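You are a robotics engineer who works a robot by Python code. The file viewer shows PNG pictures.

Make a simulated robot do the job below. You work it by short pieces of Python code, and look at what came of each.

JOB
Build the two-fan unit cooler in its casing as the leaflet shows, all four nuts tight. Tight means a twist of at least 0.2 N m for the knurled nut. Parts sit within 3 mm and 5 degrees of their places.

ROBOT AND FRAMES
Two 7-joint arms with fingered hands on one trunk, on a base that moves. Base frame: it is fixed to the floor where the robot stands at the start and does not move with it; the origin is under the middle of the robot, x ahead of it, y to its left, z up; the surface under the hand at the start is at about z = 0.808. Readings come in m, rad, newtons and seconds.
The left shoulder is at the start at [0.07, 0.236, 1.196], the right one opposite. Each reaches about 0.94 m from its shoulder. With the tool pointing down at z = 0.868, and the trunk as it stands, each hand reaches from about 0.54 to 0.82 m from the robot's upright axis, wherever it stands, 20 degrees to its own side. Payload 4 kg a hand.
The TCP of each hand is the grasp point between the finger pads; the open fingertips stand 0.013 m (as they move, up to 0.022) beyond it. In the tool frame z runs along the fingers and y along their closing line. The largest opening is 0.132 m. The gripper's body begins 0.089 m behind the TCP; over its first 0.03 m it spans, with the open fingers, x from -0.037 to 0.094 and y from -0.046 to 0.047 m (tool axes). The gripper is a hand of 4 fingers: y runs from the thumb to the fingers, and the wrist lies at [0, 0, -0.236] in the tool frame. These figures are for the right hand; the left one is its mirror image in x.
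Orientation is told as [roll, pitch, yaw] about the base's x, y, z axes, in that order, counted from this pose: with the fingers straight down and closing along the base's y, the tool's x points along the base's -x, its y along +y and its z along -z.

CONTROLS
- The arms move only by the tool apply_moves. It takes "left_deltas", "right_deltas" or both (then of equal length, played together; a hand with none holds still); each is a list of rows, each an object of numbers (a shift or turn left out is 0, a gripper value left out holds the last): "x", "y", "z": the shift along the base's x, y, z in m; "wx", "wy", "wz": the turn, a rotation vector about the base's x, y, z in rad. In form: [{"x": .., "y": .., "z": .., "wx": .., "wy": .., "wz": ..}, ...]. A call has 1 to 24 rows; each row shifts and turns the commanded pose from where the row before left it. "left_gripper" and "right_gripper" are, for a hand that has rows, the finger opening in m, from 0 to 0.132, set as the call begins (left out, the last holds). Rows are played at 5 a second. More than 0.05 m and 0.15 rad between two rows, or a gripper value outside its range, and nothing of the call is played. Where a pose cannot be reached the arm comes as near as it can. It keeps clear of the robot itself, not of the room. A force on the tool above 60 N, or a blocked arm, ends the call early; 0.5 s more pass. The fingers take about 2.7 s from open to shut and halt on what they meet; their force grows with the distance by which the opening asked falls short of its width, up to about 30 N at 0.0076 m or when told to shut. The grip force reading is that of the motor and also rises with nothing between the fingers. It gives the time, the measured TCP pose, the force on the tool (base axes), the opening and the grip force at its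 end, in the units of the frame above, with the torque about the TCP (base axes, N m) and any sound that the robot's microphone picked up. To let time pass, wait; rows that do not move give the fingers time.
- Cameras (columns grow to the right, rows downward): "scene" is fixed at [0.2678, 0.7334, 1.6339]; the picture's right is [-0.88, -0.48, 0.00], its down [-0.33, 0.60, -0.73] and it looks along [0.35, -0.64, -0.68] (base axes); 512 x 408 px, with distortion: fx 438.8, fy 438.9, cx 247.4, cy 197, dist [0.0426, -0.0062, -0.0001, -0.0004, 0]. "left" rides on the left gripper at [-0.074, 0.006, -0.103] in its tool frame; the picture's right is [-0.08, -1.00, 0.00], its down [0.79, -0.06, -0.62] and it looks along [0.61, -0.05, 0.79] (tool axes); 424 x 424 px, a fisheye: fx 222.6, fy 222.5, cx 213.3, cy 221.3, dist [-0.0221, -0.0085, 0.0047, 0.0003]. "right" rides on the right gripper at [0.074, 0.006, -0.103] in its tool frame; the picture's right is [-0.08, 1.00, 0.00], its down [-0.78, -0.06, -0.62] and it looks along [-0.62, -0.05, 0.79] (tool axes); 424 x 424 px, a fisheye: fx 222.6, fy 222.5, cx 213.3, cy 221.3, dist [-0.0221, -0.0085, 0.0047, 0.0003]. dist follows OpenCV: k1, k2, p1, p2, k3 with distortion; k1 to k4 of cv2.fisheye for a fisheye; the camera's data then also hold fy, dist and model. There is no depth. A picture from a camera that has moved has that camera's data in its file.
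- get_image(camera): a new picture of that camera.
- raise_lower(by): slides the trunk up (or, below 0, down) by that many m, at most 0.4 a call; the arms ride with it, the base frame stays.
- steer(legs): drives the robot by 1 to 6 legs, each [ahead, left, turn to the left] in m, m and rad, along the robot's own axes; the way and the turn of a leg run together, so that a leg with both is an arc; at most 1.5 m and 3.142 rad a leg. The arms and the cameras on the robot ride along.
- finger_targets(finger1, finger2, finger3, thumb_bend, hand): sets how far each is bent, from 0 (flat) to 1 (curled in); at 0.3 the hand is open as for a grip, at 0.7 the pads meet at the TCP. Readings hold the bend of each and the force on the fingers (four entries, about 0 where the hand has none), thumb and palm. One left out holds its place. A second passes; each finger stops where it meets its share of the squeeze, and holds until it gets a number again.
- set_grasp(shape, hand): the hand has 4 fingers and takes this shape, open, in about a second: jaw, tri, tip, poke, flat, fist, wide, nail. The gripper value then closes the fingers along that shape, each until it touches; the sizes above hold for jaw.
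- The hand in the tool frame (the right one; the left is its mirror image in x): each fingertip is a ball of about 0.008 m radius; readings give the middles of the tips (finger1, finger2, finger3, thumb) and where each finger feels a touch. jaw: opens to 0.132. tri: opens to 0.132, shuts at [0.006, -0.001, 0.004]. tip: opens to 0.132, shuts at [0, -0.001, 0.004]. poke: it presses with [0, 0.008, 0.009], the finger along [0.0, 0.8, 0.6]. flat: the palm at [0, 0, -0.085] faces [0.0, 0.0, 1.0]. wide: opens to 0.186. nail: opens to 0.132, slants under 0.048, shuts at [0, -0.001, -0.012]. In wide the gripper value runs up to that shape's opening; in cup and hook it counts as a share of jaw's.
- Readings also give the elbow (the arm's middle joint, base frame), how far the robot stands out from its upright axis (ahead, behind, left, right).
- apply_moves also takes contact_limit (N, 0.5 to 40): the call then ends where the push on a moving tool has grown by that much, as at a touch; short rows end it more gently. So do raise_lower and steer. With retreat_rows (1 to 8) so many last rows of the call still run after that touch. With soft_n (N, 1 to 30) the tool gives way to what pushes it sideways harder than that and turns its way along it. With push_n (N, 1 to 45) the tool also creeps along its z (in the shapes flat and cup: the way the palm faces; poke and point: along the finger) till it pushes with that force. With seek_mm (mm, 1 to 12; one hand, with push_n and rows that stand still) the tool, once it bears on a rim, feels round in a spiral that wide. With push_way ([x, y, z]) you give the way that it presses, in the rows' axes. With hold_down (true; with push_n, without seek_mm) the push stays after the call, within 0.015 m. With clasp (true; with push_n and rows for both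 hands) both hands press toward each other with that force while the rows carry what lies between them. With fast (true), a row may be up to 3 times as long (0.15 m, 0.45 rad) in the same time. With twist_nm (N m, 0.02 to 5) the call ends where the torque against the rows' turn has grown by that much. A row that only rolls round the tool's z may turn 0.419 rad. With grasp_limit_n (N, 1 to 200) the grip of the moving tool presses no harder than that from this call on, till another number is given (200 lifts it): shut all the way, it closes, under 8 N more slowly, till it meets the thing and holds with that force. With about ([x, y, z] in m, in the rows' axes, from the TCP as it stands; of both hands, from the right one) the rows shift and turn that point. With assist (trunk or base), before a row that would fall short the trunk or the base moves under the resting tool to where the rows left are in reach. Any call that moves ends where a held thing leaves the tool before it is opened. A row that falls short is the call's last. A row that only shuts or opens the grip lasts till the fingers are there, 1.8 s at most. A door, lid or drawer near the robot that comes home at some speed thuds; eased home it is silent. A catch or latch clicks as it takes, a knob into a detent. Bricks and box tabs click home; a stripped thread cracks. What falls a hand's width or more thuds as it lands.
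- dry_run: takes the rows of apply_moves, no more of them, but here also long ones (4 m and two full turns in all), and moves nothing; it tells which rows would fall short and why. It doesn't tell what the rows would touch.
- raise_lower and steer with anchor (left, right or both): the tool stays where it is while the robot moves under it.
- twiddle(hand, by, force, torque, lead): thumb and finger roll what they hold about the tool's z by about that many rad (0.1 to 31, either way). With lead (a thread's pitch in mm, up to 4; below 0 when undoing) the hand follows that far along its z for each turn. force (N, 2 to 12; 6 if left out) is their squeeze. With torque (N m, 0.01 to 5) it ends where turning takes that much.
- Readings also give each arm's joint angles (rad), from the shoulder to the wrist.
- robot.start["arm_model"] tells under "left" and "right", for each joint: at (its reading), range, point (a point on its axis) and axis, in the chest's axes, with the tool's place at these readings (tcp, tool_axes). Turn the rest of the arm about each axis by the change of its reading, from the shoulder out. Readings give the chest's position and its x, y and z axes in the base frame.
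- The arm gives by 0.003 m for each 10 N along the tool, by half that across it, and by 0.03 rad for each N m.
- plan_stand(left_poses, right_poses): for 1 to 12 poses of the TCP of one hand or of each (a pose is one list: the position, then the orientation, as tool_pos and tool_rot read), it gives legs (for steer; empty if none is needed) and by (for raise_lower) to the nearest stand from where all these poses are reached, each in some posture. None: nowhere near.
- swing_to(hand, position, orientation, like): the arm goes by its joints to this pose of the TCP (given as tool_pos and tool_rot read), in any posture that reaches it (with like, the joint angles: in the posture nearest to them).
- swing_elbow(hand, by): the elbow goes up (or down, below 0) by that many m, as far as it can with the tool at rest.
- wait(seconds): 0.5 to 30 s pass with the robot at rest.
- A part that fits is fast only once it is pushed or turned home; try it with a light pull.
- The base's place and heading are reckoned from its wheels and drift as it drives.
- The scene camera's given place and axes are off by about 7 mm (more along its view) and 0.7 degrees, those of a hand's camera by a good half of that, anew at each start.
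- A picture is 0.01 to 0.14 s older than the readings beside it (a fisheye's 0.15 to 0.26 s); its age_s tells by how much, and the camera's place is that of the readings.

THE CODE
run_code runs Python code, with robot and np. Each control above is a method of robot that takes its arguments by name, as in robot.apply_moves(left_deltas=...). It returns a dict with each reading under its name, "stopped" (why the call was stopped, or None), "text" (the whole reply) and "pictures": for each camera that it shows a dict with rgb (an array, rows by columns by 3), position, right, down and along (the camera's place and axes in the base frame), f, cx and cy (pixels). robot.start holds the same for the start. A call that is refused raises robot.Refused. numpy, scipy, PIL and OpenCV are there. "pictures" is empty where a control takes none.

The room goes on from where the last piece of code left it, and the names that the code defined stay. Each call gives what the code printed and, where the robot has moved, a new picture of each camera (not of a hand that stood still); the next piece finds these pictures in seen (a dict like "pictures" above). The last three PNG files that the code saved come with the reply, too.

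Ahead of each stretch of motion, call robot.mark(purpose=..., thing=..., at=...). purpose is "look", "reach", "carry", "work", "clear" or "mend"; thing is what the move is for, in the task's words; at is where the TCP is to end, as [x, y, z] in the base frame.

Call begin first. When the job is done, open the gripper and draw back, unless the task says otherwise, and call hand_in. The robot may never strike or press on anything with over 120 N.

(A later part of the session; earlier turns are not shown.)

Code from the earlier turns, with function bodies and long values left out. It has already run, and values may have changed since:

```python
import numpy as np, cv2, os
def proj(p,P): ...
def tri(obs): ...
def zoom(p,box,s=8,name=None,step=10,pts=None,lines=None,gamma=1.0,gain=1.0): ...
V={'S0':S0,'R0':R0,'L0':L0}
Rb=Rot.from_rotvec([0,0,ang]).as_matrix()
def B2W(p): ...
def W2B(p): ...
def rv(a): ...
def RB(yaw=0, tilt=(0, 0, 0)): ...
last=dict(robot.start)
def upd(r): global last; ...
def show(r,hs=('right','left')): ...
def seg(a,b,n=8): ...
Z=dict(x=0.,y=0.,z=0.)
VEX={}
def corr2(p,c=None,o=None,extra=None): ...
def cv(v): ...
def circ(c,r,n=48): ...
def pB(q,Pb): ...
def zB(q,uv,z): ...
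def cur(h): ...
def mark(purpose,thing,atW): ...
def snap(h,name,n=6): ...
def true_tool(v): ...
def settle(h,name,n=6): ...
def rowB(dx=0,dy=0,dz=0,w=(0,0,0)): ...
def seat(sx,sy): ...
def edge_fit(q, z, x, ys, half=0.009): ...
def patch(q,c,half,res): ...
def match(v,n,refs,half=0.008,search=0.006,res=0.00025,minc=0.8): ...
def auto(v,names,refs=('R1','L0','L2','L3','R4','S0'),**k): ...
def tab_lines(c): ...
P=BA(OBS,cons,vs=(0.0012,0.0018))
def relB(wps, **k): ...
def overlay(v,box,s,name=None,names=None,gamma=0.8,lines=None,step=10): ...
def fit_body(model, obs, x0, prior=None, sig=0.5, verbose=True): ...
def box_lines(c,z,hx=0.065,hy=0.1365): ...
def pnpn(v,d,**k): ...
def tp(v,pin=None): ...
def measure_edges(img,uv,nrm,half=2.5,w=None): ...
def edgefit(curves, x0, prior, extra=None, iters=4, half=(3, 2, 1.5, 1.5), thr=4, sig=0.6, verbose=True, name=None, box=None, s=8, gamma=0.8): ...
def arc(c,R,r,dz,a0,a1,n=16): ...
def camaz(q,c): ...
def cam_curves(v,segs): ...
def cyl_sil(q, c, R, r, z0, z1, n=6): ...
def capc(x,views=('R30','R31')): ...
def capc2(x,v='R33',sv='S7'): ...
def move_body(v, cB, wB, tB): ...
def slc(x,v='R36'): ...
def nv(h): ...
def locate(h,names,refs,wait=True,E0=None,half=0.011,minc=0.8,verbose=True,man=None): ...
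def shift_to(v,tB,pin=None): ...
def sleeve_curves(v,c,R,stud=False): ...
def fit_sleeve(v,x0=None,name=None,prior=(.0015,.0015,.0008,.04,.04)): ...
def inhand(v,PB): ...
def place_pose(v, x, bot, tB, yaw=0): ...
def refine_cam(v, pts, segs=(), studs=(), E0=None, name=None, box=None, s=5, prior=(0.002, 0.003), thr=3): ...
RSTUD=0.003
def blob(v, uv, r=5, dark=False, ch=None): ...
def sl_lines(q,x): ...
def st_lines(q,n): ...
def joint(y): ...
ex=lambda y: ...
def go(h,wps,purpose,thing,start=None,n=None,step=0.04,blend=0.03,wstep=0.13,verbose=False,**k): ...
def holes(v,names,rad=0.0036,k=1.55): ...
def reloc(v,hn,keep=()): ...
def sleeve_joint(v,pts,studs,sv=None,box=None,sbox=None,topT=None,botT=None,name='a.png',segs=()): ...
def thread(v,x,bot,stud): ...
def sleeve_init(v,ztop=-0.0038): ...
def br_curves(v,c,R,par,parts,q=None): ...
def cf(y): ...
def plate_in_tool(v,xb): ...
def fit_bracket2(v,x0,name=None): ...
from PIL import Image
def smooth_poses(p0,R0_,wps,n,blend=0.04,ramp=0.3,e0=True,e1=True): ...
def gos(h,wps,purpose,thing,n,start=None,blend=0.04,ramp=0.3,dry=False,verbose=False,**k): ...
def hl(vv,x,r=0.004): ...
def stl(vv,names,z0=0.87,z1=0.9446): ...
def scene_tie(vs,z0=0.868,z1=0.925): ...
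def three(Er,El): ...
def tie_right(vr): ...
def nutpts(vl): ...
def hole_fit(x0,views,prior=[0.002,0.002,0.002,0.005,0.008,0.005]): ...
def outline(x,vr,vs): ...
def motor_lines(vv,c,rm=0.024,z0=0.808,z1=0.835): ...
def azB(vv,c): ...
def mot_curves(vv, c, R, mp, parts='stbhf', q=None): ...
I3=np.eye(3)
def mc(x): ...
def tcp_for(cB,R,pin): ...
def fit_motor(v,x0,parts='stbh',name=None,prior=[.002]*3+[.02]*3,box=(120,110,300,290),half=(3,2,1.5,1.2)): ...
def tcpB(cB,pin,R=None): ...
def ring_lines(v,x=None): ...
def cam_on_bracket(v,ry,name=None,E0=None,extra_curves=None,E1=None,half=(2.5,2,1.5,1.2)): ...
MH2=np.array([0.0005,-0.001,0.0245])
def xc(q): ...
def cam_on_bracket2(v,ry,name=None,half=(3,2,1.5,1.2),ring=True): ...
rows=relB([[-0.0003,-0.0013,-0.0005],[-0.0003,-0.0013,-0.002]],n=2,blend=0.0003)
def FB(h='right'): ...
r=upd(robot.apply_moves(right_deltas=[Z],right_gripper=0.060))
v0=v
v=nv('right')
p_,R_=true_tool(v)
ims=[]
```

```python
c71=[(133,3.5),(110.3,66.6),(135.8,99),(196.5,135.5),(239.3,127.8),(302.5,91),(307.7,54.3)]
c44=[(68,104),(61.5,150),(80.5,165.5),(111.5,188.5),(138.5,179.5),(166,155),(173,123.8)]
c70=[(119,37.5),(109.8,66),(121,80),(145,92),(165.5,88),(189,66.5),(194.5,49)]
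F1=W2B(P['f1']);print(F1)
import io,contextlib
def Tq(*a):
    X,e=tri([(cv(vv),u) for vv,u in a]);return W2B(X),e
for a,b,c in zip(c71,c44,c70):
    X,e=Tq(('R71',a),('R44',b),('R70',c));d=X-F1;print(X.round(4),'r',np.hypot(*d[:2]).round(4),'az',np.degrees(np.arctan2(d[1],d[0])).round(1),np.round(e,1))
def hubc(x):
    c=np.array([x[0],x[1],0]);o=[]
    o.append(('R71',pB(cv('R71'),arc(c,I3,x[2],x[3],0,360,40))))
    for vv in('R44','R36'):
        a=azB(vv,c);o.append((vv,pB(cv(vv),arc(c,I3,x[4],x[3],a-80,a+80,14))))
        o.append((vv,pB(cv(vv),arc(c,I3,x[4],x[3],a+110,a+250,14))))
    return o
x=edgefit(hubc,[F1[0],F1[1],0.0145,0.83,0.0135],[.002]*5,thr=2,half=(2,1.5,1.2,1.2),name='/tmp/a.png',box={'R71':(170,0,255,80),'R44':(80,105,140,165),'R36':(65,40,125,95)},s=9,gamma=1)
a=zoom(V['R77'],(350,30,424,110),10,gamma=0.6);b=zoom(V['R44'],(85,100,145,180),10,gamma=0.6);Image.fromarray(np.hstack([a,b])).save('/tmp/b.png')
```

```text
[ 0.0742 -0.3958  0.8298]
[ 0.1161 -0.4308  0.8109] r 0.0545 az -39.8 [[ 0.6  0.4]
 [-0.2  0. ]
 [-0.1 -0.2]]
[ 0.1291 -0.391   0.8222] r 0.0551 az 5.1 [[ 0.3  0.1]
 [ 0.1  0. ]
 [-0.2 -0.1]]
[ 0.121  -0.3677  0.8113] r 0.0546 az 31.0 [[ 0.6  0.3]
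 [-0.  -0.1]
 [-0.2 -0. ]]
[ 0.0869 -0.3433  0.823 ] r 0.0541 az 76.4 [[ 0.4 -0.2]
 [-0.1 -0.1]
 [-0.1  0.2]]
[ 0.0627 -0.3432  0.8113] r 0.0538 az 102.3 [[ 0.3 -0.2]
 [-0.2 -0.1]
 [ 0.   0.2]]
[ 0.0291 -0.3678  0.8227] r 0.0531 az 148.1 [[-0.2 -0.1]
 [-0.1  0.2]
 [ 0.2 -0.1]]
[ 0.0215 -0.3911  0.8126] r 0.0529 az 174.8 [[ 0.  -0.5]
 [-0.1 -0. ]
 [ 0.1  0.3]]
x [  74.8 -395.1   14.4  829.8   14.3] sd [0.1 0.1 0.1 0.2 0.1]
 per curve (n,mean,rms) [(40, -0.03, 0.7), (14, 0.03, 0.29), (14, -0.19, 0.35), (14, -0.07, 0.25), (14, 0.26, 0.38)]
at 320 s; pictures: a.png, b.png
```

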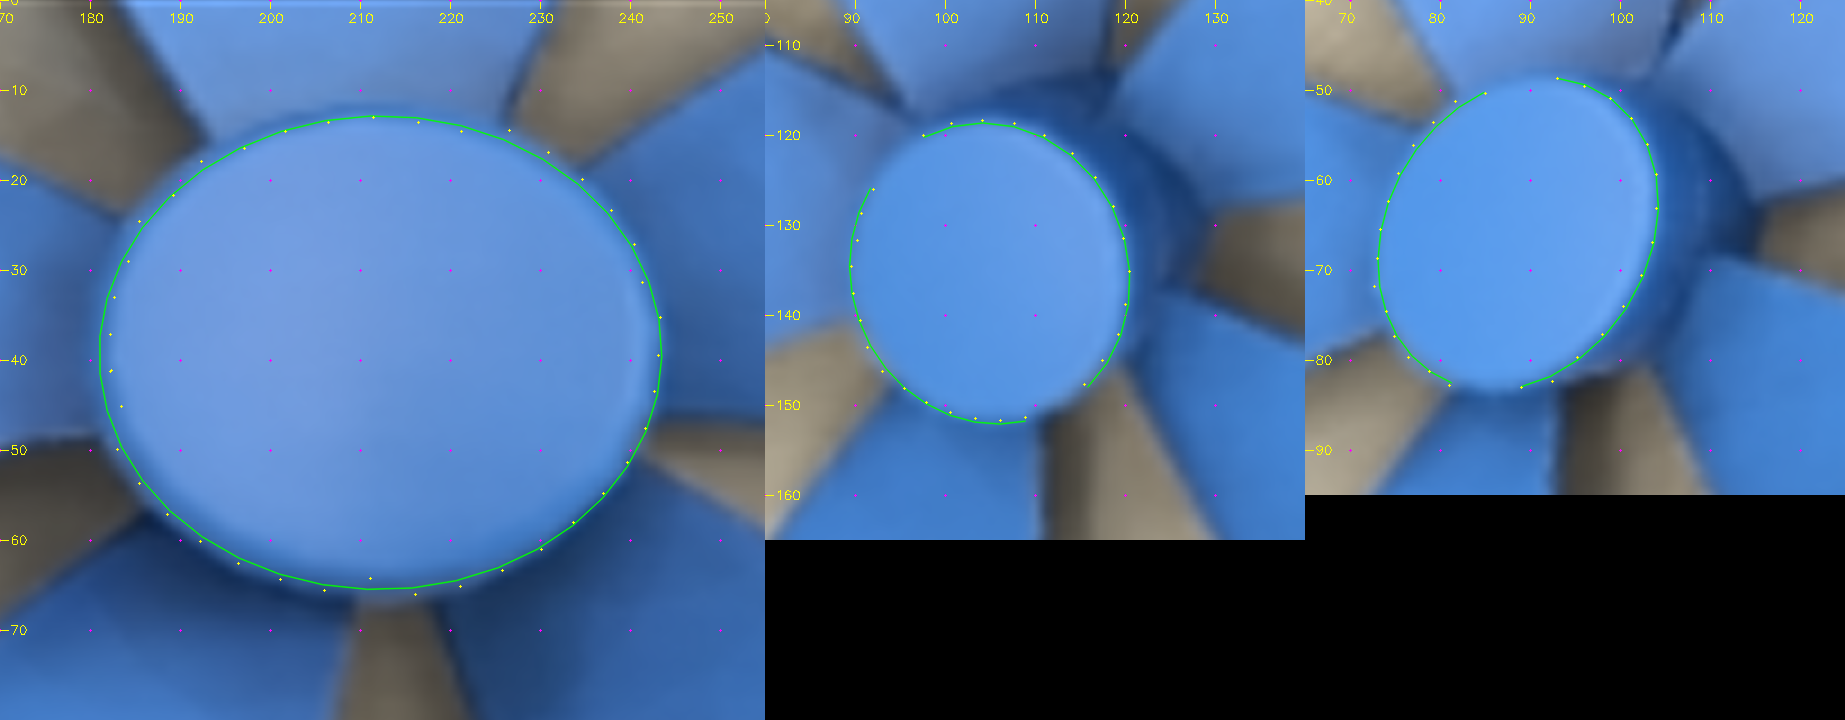

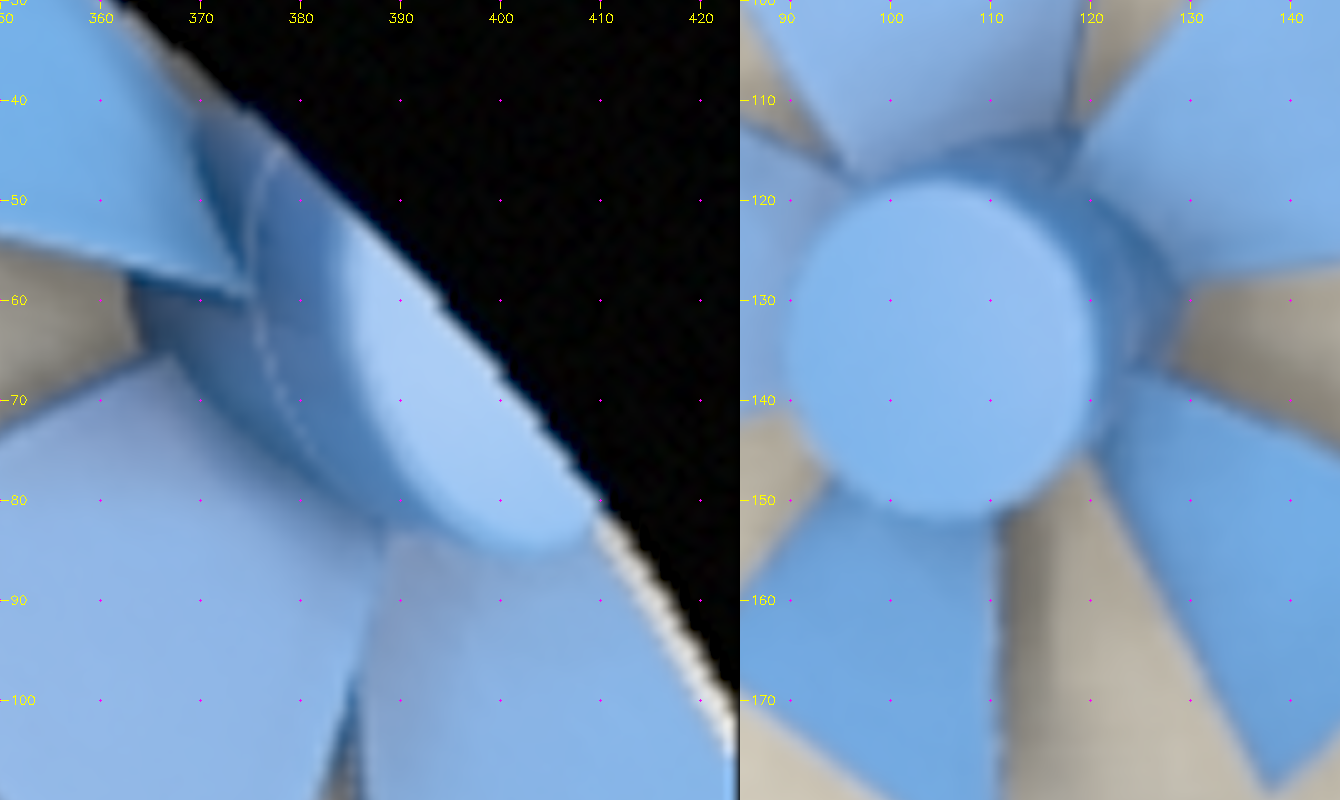

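```python
for k in ['R27','R28','R29','R30','R33','R34','R36','R37','R38','R39','R44','R45','R51','R52','R66','R70']:
    if k in V and 'tips' in V[k]: print(k,np.round(V[k]['tips'],4).tolist())
F1=np.array([0.0748,-0.3951,0.83])
F2=W2B(P['f2']);print(F2)
def hub2(x):
    c=np.array([x[0],x[1],0]);o=[]
    for vv in('R51','R54'):
        u=proj(cv(vv),B2W(c+[0,0,0.83]))[0]
        if not(30<u[0]<400 and 25<u[1]<400): continue
        a=azB(vv,c);o.append((vv,pB(cv(vv),arc(c,I3,0.0143,0.8298,a-80,a+80,14))));o.append((vv,pB(cv(vv),arc(c,I3,0.0143,0.8298,a+110,a+250,14))))
    return o
x=edgefit(hub2,F2[:2],[.002]*2,thr=2,half=(2,1.5,1.2,1.2));F2=np.array([x[0],x[1],0.83])
for u,z in[((47.5,91.5),0.8225),((94.5,127.5),0.8225),((155.5,83),0.8225),((65.5,109),0.811),((125,118.5),0.811)]:
    X=zB(cv('R51'),u,z);d=X-F2;print(np.hypot(*d[:2]).round(4),np.degrees(np.arctan2(d[1],d[0])).round(1))
for n in('s1','s2','s3','s4'): print(n,W2B(P[n]).round(4))
```

```text
R27 [[0.0235, 0.0801, 0.0034], [0.0006, 0.0058, 0.0036], [-0.0232, 0.0777, 0.0035], [0.0003, -0.0091, 0.0011]]
R28 [[0.0235, 0.0801, 0.0034], [0.0006, 0.0058, 0.0036], [-0.0232, 0.0777, 0.0035], [0.0003, -0.0091, 0.0011]]
R29 [[0.0228, 0.0911, -0.0032], [-0.0005, 0.0172, 0.0044], [-0.0229, 0.0929, -0.0052], [0.0007, -0.0197, 0.0026]]
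R30 [[0.0233, 0.1043, -0.012], [0.0003, 0.0245, 0.0044], [-0.0225, 0.1008, -0.0109], [0.0004, -0.0274, 0.0029]]
R33 [[0.023, 0.0883, -0.0006], [-0.0003, 0.015, 0.0053], [-0.0233, 0.0777, 0.0043], [0.0, -0.0159, 0.0035]]
R34 [[0.0232, 0.0892, -0.0011], [-0.0003, 0.015, 0.0053], [-0.0233, 0.0777, 0.0043], [0.0, -0.0159, 0.0035]]
R36 [[0.0231, 0.0987, -0.0077], [-0.0001, 0.0221, 0.0044], [-0.0234, 0.1019, -0.0121], [0.0, -0.0243, 0.0034]]
R37 [[0.0231, 0.0987, -0.0077], [-0.0001, 0.0221, 0.0044], [-0.0234, 0.1019, -0.0121], [0.0, -0.0243, 0.0034]]
R38 [[0.0232, 0.0851, -0.001], [0.0003, 0.0118, 0.0043], [-0.0231, 0.0865, -0.0008], [0.0002, -0.0152, 0.0036]]
R39 [[0.0229, 0.0831, 0.0016], [0.0003, 0.0118, 0.0043], [-0.0227, 0.0841, 0.0013], [0.0002, -0.0152, 0.0036]]
R44 [[0.0226, 0.1022, -0.0114], [-0.0008, 0.0225, 0.0057], [-0.0234, 0.102, -0.0118], [0.0005, -0.023, 0.0038]]
R45 [[0.0226, 0.1022, -0.0114], [-0.0008, 0.0225, 0.0057], [-0.0234, 0.102, -0.0118], [0.0005, -0.023, 0.0038]]
R51 [[0.0229, 0.1013, -0.012], [0.0003, 0.0222, 0.0057], [-0.0234, 0.1033, -0.0125], [0.0003, -0.0245, 0.0034]]
R52 [[0.0229, 0.1013, -0.012], [0.0003, 0.0222, 0.0057], [-0.0234, 0.1033, -0.0125], [0.0003, -0.0245, 0.0034]]
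R66 [[0.0223, 0.1024, -0.012], [0.0001, 0.043, 0.0057], [-0.0221, 0.1014, -0.0114], [0.0002, -0.0437, 0.0043]]
R70 [[0.0223, 0.1024, -0.012], [0.0001, 0.043, 0.0057], [-0.0221, 0.1014, -0.0114], [0.0002, -0.0437, 0.0043]]
[ 0.0741 -0.515   0.8294]
x [  74.2 -514.4] sd [0.1 0.2]
 per curve (n,mean,rms) [(14, -0.05, 0.28), (14, -0.05, 0.16)]
Traceback (most recent call last):
  File "code186", line 14, in <module>
    X=zB(cv('R51'),u,z);d=X-F2;print(np.hypot(*d[:2]).round(4),np.degrees(np.arctan2(d[1],d[0])).round(1))
                                     ~~~~~~~~^^^^^^^^
TypeError: hypot() takes from 2 to 3 positional arguments but 1 were given
at 320 s; pictures: none, as the robot has not moved
```

```python
zB1=lambda vv,u,z:np.ravel(zB(cv(vv),u,z))
for u,z in[((47.5,91.5),0.8225),((94.5,127.5),0.8225),((155.5,83),0.8225),((65.5,109),0.811),((125,118.5),0.811)]:
    X=zB1('R51',u,z);d=X-F2;print(np.hypot(*d[:2]).round(4),np.degrees(np.arctan2(d[1],d[0])).round(1))
for n in('s1','s2','s3','s4'): print(n,W2B(P[n]).round(4))
def cam_br(v,curves,name=None,box=(130,0,290,340),s=4.5,half=(3,2,1.5,1.2),E0=None):
    VEX[v]=edgefit(lambda e:curves(v,corr2(V[v],extra=e)),VEX[v].copy() if E0 is None else E0,[0.002]*3+[0.003]*3,half=half,thr=3,name=name,box={v:box},s=s)
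zP=0.864
def S_(v,q,a,b,n=10): return (v,pB(q,seg([a[0],a[1],zP],[b[0],b[1],zP],n)))
def stud_(v,q,n,z0=0.885,z1=0.925):
    c=W2B(P[n]);c[2]=0;return [(v,pB(q,l)) for l in cyl_sil(q,c,I3,RSTUD,z0,z1,8)]
cam_br('R76',lambda v,q:[S_(v,q,(s_*.0279,-0.03),(s_*.0279,0.045),14) for s_ in(1,-1)]+[S_(v,q,(-0.05,0.2005),(0.05,0.2005)),S_(v,q,(0.033,0.16),(0.06,0.16),6),S_(v,q,(-0.033,0.16),(-0.06,0.16),6)]+stud_(v,q,'stBL')+stud_(v,q,'stFL'),name='/tmp/a.png')
cam_br('R84',lambda v,q:[S_(v,q,(s_*.0279,-0.15),(s_*.0279,-0.11),10) for s_ in(1,-1)]+[S_(v,q,(s_*.0279,-0.02),(s_*.0279,0.05),10) for s_ in(1,-1)]+[S_(v,q,(-0.05,-0.2005),(0.05,-0.2005)),S_(v,q,(0.035,-0.16),(0.07,-0.16),6),S_(v,q,(-0.035,-0.16),(-0.07,-0.16),6),S_(v,q,(-0.03,0.2005),(0.03,0.2005))],name='/tmp/b.png',box=(130,0,290,350))
for vv,u in[('R76',(209.3,233.8)),('R84',(206.8,237.3))]:
    b=blob(vv,u,4.5);h=None;print(vv,b,zB1(vv,b,0.907).round(4))
    p_,R_=true_tool(vv);x0=np.r_[zB1(vv,b,0.907)[:2],0.864,0,0,0]
    fit_motor(vv,x0,'tchf',None,prior=[.002,.002,.0003,.002,.002,.002])
print(Tq(('R76',blob('R76',(209.3,233.8),4.5)),('R84',(221.8,339.8))))
zoom(V['R84'],(200,300,245,345),14,'/tmp/c.png',pts=pB(cv('R84'),np.array([[0,0.0803,0.907],[0,0.0803,0.893]])))
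```

```text
0.0539 5.3
0.0534 76.4
0.0529 148.7
0.0539 31.0
0.0536 102.6
s1 [-0.005  -0.2906  0.8575]
s2 [-0.0051 -0.3505  0.8573]
s3 [-0.0051 -0.4105  0.8573]
s4 [-0.0051 -0.4702  0.8574]
x [-2.7  1.7 -2.3 -3.3 -1.3 -5.1] sd [0.4 0.5 0.3 2.2 2.4 1.1]
 per curve (n,mean,rms) [(14, -0.03, 0.17), (14, 0.1, 0.15), (10, 0.12, 0.21), (6, -0.04, 0.26), (6, 0.31, 0.36), (8, -0.14, 0.18), (8, 0.23, 0.29), (7, -0.1, 0.88), (6, -0.27, 0.45)]
x [-3.7  0.6 -0.1 -5.7  3.8 -0.2] sd [0.4 0.3 0.4 2.1 3.1 1. ]
 per curve (n,mean,rms) [(10, 0.24, 0.29), (10, -0.29, 0.32), (10, 0.25, 0.29), (10, -0.15, 0.25), (10, -0.38, 0.4), (6, 0.17, 0.19), (6, -0.3, 0.32), (10, 0.22, 0.27)]
R76 (np.float64(209.84), np.float64(232.44)) [-0.0001  0.0813  0.907 ]
x [ -0.2  80.9 863.7  -0.8  -0.    0. ] sd [0.1 0.2 0.4 2.2 2.  2. ]
 per curve (n,mean,rms) [(16, -0.09, 0.41), (12, 0.27, 0.63), (17, 0.01, 0.83), (10, -0.63, 0.69)]
motor foot [-0.0002  0.0809  0.8637] [-0.05 -0.    0.  ] in tool [ 0.0003 -0.0001  0.0253] top [ 0.0004 -0.0002 -0.0027]
R84 (np.float64(206.8), np.float64(237.18)) [ 0.0005 -0.0775  0.907 ]
x [  0.3 -78.4 863.9  -0.5   0.    0. ] sd [0.1 0.2 0.3 2.1 2.  2. ]
 per curve (n,mean,rms) [(16, -0.09, 0.34), (12, 0.21, 0.5), (14, 0.23, 0.86), (7, -0.69, 0.71)]
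motor foot [ 0.0003 -0.0784  0.8639] [-0.03  0.    0.  ] in tool [-0.0007 -0.0017  0.0244] top [-0.0014 -0.0019 -0.0036]
(array([-0.0003,  0.0808,  0.9075]), [array([ 0.36, -0.04]), array([-0.17,  0.02])])
at 320 s; pictures: a.png, b.png, c.png
```

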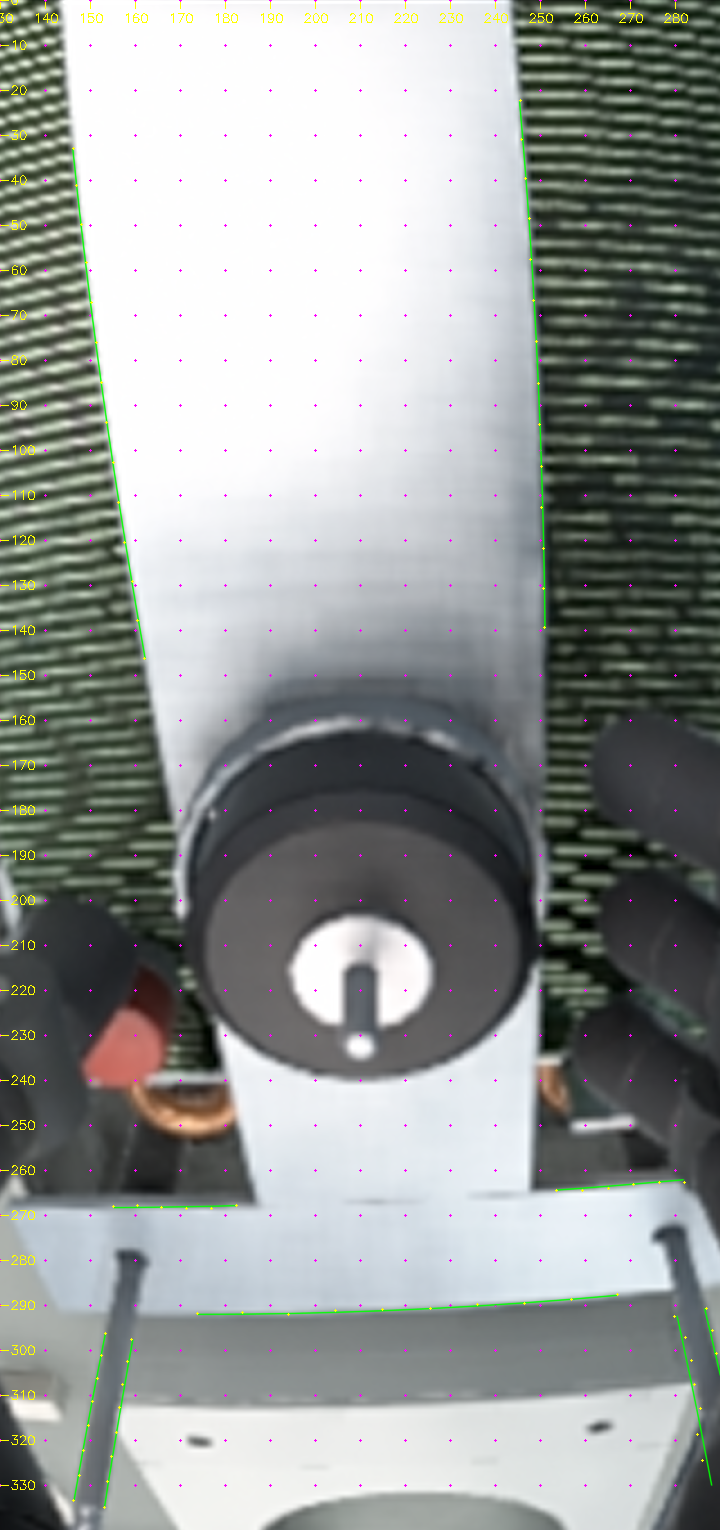

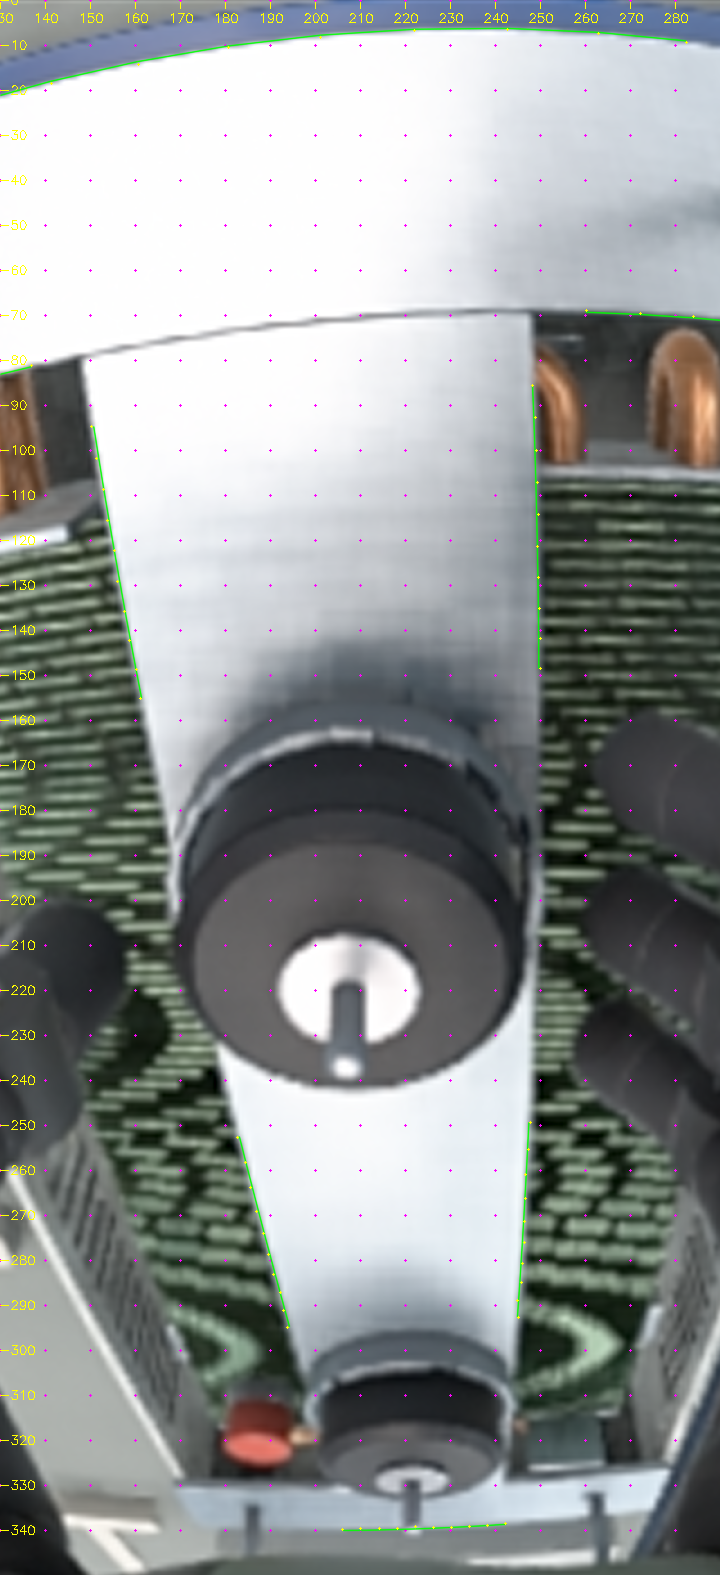

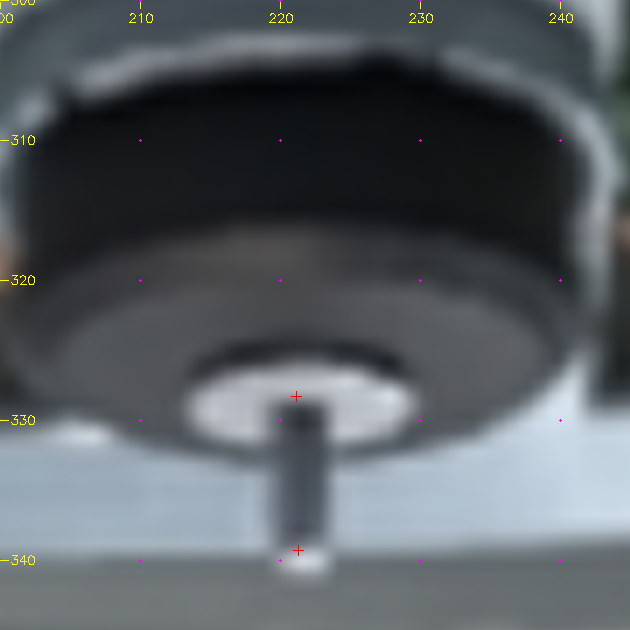

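```python
SH={'L':np.array([-0.0002,0.0809,0.9075]),'R':np.array([0.0004,-0.0782,0.9075])}
PF=np.array([0.006,-0.0003,0.0045])   # hub axis at the height of the tip middles
RF=lambda yaw:RB(yaw)@rv(np.radians([-2,0,0]))
gF=tcpB([F1[0],F1[1],0.8262],PF,RF(45))
mark('reach','fan',gF[0])
r=upd(robot.set_grasp(shape='tri',hand='right'));show(r,('right',));print(last['right_fingertips'])
pr,Rr=cur('right');b=W2B(pr);pr=pr+VEX['R73'][:3]
wps=[(pr+[0,0,0.045],Rr),(B2W(np.array([0.0,-0.12,0.985])),RF(85)),(B2W(np.array([0.03,-0.25,0.985])),RF(65)),(gF[0]+[0,0,0.07],gF[1]),(gF[0]+[0,0,0.016],gF[1])]
rows=gos('right',wps,'reach','fan',18,start=(pr,Rr),blend=0.025,ramp=0.22,verbose=True,dry=True)
```

```text
t 321.0 stopped: None
  right B [ 0.0022 -0.078   0.889 ] rpyB [-0.37 -1.69 90.01] F [-0.2, 0.2, 0.1] T [0.0, 0.01, -0.01] open 0.1319 gf 0.1
     q [1.726, 0.56, -2.035, 2.063, -1.141, -0.068, -0.01] bend [0.3, 0.3, 0.05, 0.31] ff [0.0, 0.1, 0.0, 0.0, 0.0, 0.0]
[[0.0233, 0.0722, 0.0049], [0.0001, 0.074, 0.0065], [-0.0231, 0.0978, -0.0077], [0.0003, -0.0738, 0.0036]]
(18, np.float64(0.0311), np.float64(0.081))
[[ 0.    -0.078  0.893]
 [ 0.    -0.078  0.911]
 [ 0.    -0.084  0.935]
 [ 0.    -0.1    0.96 ]
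 [ 0.001 -0.122  0.979]
 [ 0.007 -0.149  0.985]
 [ 0.014 -0.18   0.985]
 [ 0.021 -0.21   0.985]
 [ 0.028 -0.24   0.984]
 [ 0.036 -0.267  0.975]
 [ 0.045 -0.293  0.959]
 [ 0.054 -0.318  0.944]
 [ 0.063 -0.344  0.929]
 [ 0.071 -0.369  0.914]
 [ 0.078 -0.387  0.894]
 [ 0.079 -0.391  0.87 ]
 [ 0.079 -0.391  0.853]
 [ 0.079 -0.391  0.847]]
every row is in reach
right fingertips at the last pose, as now bent (base frame): [[0.347, -0.475, 0.847], [0.368, -0.466, 0.846], [0.381, -0.436, 0.861], [0.421, -0.605, 0.842]]
at 321 s; pictures: scene, right
```

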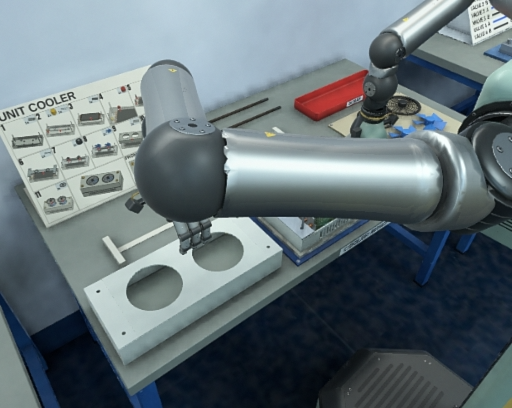

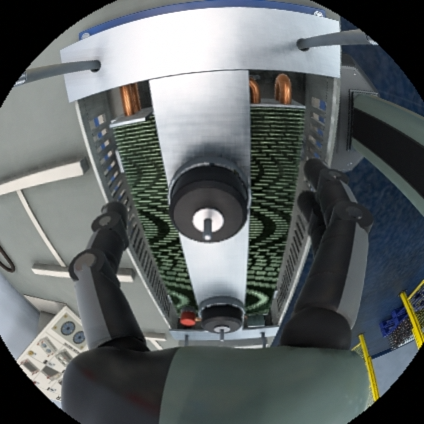

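```python
r=gos('right',wps,'reach','fan',18,start=(pr,Rr),blend=0.025,ramp=0.22,right_gripper=0.038)
P['f1']=B2W(F1);P['f2']=B2W(F2)
v=locate('right',['n1','n2','n3','n4','bdFL','bdBL','bdFR','bdBR','bsFR','bsBR','f2','g1','g2'],refs=('R71','R36','R44','R51','R67','R61'),E0=VEX['R71'])
print(last['right_fingertips'])
def fan_corners(c,R=I3,ph=0):
    o=[]
    for k in range(5):
        for az,z in[(5.2+72*k,-0.0075),(31+72*k,-0.0188)]:
            a=np.radians(az+ph);o.append(c+R@np.array([0.0538*np.cos(a),0.0538*np.sin(a),z]))
    return np.array(o)
def fan_curves(v,c,R,blades=range(5),hub=True,ph=0,q=None):
    q=cv(v) if q is None else q;K=fan_corners(c,R,ph);o=[];d=R.T@(W2B(q['position'])-c);a=np.degrees(np.arctan2(d[1],d[0]))
    if hub: o+=[(v,pB(q,arc(c,R,0.0143,-0.0002,a-70,a+70,14)))]
    for k in blades:
        lo,hi=K[(2*k+1)%10],K[(2*k+2)%10];o.append((v,pB(q,seg(lo+(hi-lo)*.12,lo+(hi-lo)*.88,8))))
    return o
im=overlay(v,(60,60,380,330),5,None,lines=[c[1] for c in fan_curves(v,F1,I3)]+[pB(cv(v),circ(F1,0.0143))],names=['n1','n2','n3','n4','f1','f2','g1']);Image.fromarray(im).save('/tmp/a.png')
```

```text
(18, np.float64(0.0311), np.float64(0.081))
t 325.9 stopped: None
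  right B [ 0.0773 -0.395   0.8493] rpyB [ 2.16  0.09 45.26] F [0.3, -0.4, -0.1] T [0.0, 0.02, 0.01] open 0.0373 gf 0.0
     q [1.696, 1.147, -2.136, 1.63, -1.124, 0.063, -0.211] bend [0.59, 0.59, 0.02, 0.58] ff [0.0, 0.1, 0.0, 0.1, 0.0, 0.0]
  | right joints allow a turn about the tool's z of: [3.316, -2.793]
R85 pnp [-1.   2.9 -2.1 -0.3 -1.1  2. ] sd [0.4 0.7 0.3 2.8 1.9 1.5] res [[0.1, -0.3], [0.3, -0.3], [-0.7, 0.2], [0.4, 0.6]]
  used ['n1', 'n2', 'bdBL', 'f2']
R85 pinch B [ 0.0755 -0.3932  0.8429] rpy [ 2.12  0.04 45.38]
[[0.0234, 0.0271, 0.0041], [0.0, 0.026, 0.0045], [-0.0229, 0.102, -0.012], [0.0002, -0.0289, 0.0025]]
at 326 s; pictures: scene, right, a.png
```

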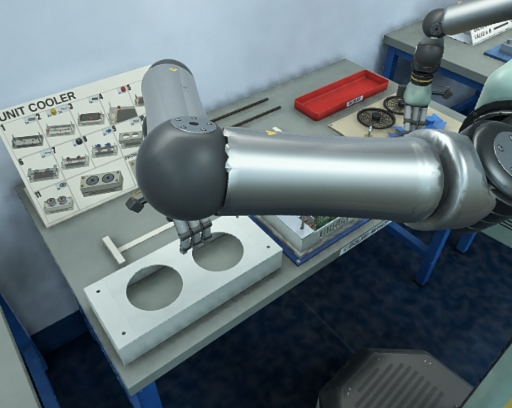

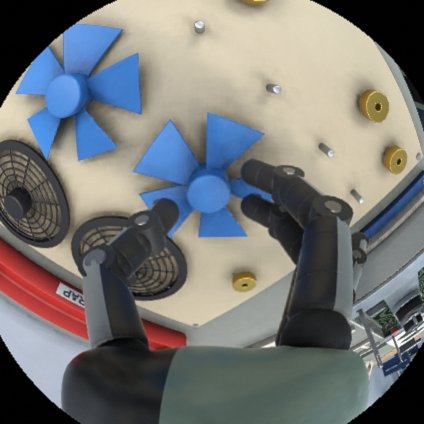

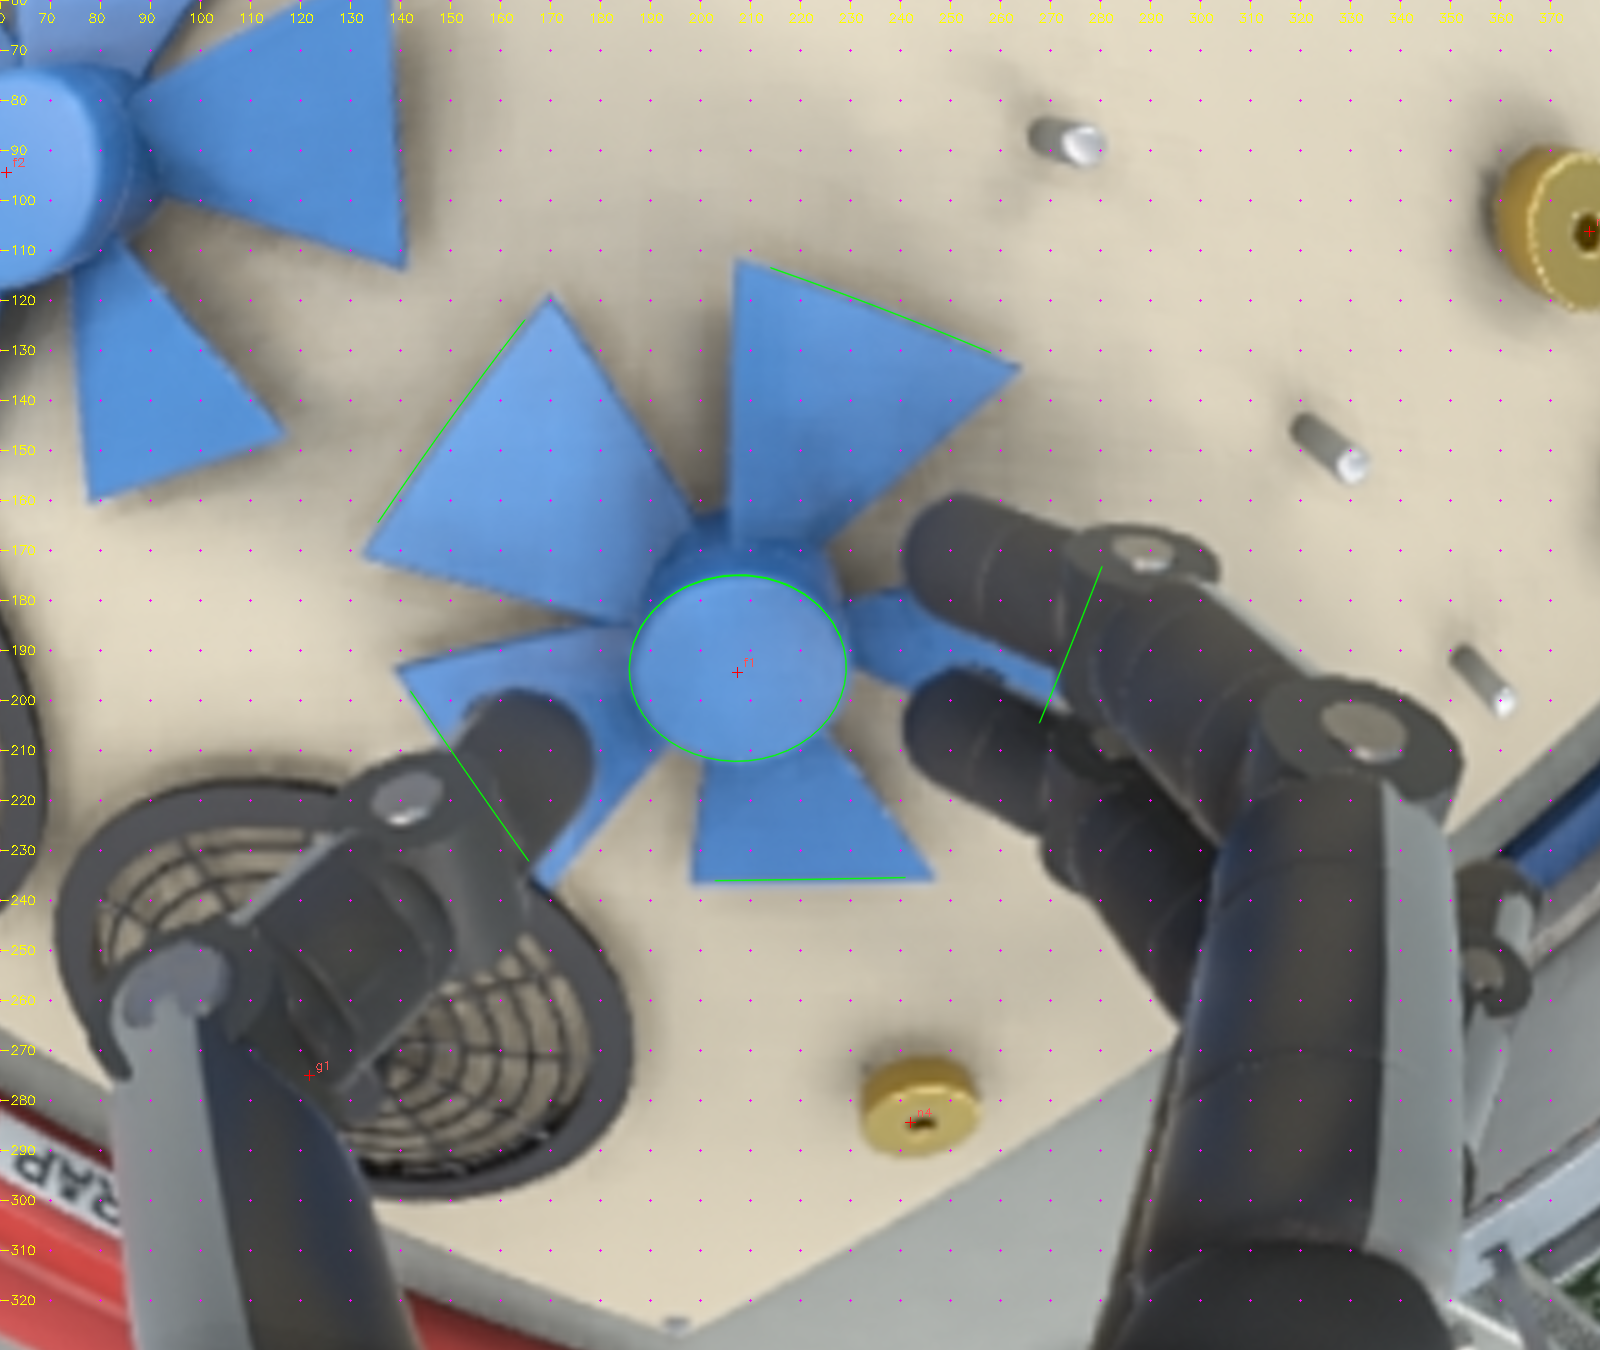

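```python
def fit_fan(v,x0,blades,prior,name=None,box=(110,90,310,260),ph=0,half=(3,2,1.5,1.2),hub=True):
    x=edgefit(lambda x:fan_curves(v,x[:3],rv(x[3:]),blades,hub,ph),x0,prior,half=half,thr=2,name=name,box={v:box},s=6,gamma=1)
    print('fan top',x[:3].round(4),np.degrees(x[3:]).round(2),'in tool',inhand(v,x[:3]).round(4));return x
K=fan_corners(F1);print([(k,pB(cv(v),((K[(2*k+1)%10]+K[(2*k+2)%10])/2)[None])[0].round(0).tolist()) for k in range(5)])
xfan=fit_fan(v,np.r_[F1,0,0,0],[0,2,3],[.002,.002,.001,.003,.003,.02],'/tmp/a.png')
print(shift_to(v,[xfan[0],xfan[1],xfan[2]-0.0038],PF))
```

```text
[(0, [221.0, 236.0]), (1, [274.0, 190.0]), (2, [237.0, 122.0]), (3, [150.0, 144.0]), (4, [154.0, 215.0])]
x [  74.6 -394.5  830.1    2.2   -1.1   -9. ] sd [0.2 0.2 0.4 3.7 3.1 9.3]
 per curve (n,mean,rms) [(14, 0.1, 0.45), (8, 0.16, 0.18), (8, -0.03, 0.19), (8, -0.08, 0.4)]
fan top [ 0.0746 -0.3945  0.8301] [ 0.13 -0.07 -0.52] in tool [ 0.0022 -0.0015  0.0172]
[ 0.0032  0.0022 -0.0165]
at 326 s; pictures: a.png
```

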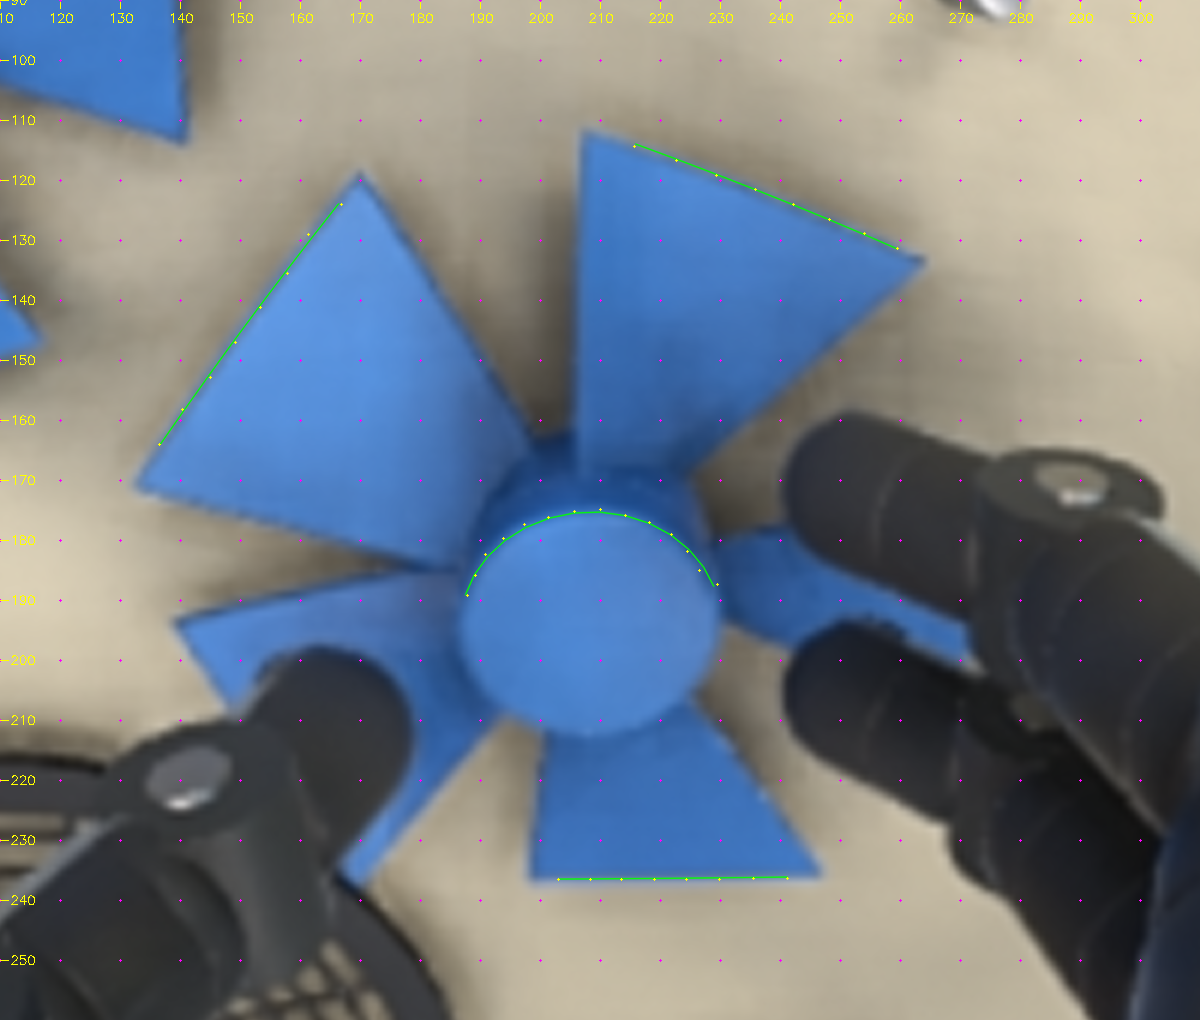

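```python
rows=relB([[0.0032,0.0022,-0.006],[0.0032,0.0022,-0.0165]],n=6,blend=0.001)
r=upd(robot.apply_moves(right_deltas=rows,contact_limit=1.5));show(r,('right',))
v0=v;v=nv('right');settle('right',v);show(last,('right',));VEX[v]=VEX[v0].copy()
o=auto(v,['n1','n2','bdBL','f2'],refs=(v0,),half=0.011,minc=0.7);pnpn(v,o,E0=VEX[v0]);tp(v,PF)
xfan=fit_fan(v,xfan,[0,2,3],[.002,.002,.001,.003,.003,.02],'/tmp/a.png')
print(shift_to(v,[xfan[0],xfan[1],xfan[2]-0.0038],PF),last['right_fingertips'])
```

```text
t 328.3 stopped: stopped in row 6 (right hand): the force on the tool changed by as much as was asked; the commanded pose now lies on the row's line, as far along as the tool got
  right B [ 0.0828 -0.3909  0.8337] rpyB [ 2.22  0.01 45.2 ] F [-0.9, 0.4, 0.8] T [0.0, 0.0, 0.03] open 0.0375 gf 0.0
     q [1.656, 1.115, -2.135, 1.595, -1.087, 0.061, -0.209] bend [0.59, 0.59, 0.02, 0.58] ff [0.0, 0.0, 0.1, 0.1, 0.1, 0.0]
  | right joints allow a turn about the tool's z of: [3.316, -2.793] | stopped in row 6 (right hand): the force on the tool changed by as much as was asked; the commanded pose now lies on the row's line, as far along as the tool got
t 328.8 stopped: None
  right B [ 0.0829 -0.3908  0.8337] rpyB [ 2.22 -0.   45.2 ] F [-0.2, 1.1, -0.2] T [0.01, 0.02, -0.01] open 0.0375 gf 0.1
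     q [1.656, 1.115, -2.135, 1.595, -1.087, 0.061, -0.209] bend [0.59, 0.59, 0.02, 0.58] ff [0.1, 0.1, 0.1, 0.1, 0.1, 0.1]
  | left_mean force: [0.09, 0.18, 0.24] | right_mean force: [-0.04, 0.11, 0.29]
R86 pnp [-1.5  2.5 -1.8  0.7 -1.3  4.5] sd [0.3 0.6 0.3 2.7 1.8 1.4] res [[-0.1, -0.4], [0.6, -0.3], [-1.0, 0.1], [0.3, 0.5]]
R86 pinch B [ 0.0763 -0.3931  0.8275] rpy [ 2.23 -0.08 45.46]
x [  74.8 -394.7  830.     5.3   -4.    14.9] sd [0.2 0.2 0.4 4.4 4.4 9.5]
 per curve (n,mean,rms) [(14, 0.35, 0.64), (8, 0.25, 0.38), (8, -0.13, 0.28), (8, -0.18, 0.58)]
fan top [ 0.0748 -0.3947  0.83  ] [ 0.3  -0.23  0.86] in tool [ 0.0081 -0.0003  0.002 ]
[-0.0014 -0.0016 -0.0013] [[0.0234, 0.0271, 0.0041], [0.0004, 0.0272, 0.0048], [-0.0229, 0.102, -0.012], [0.0005, -0.0278, 0.0027]]
at 329 s; pictures: scene, right, a.png
```

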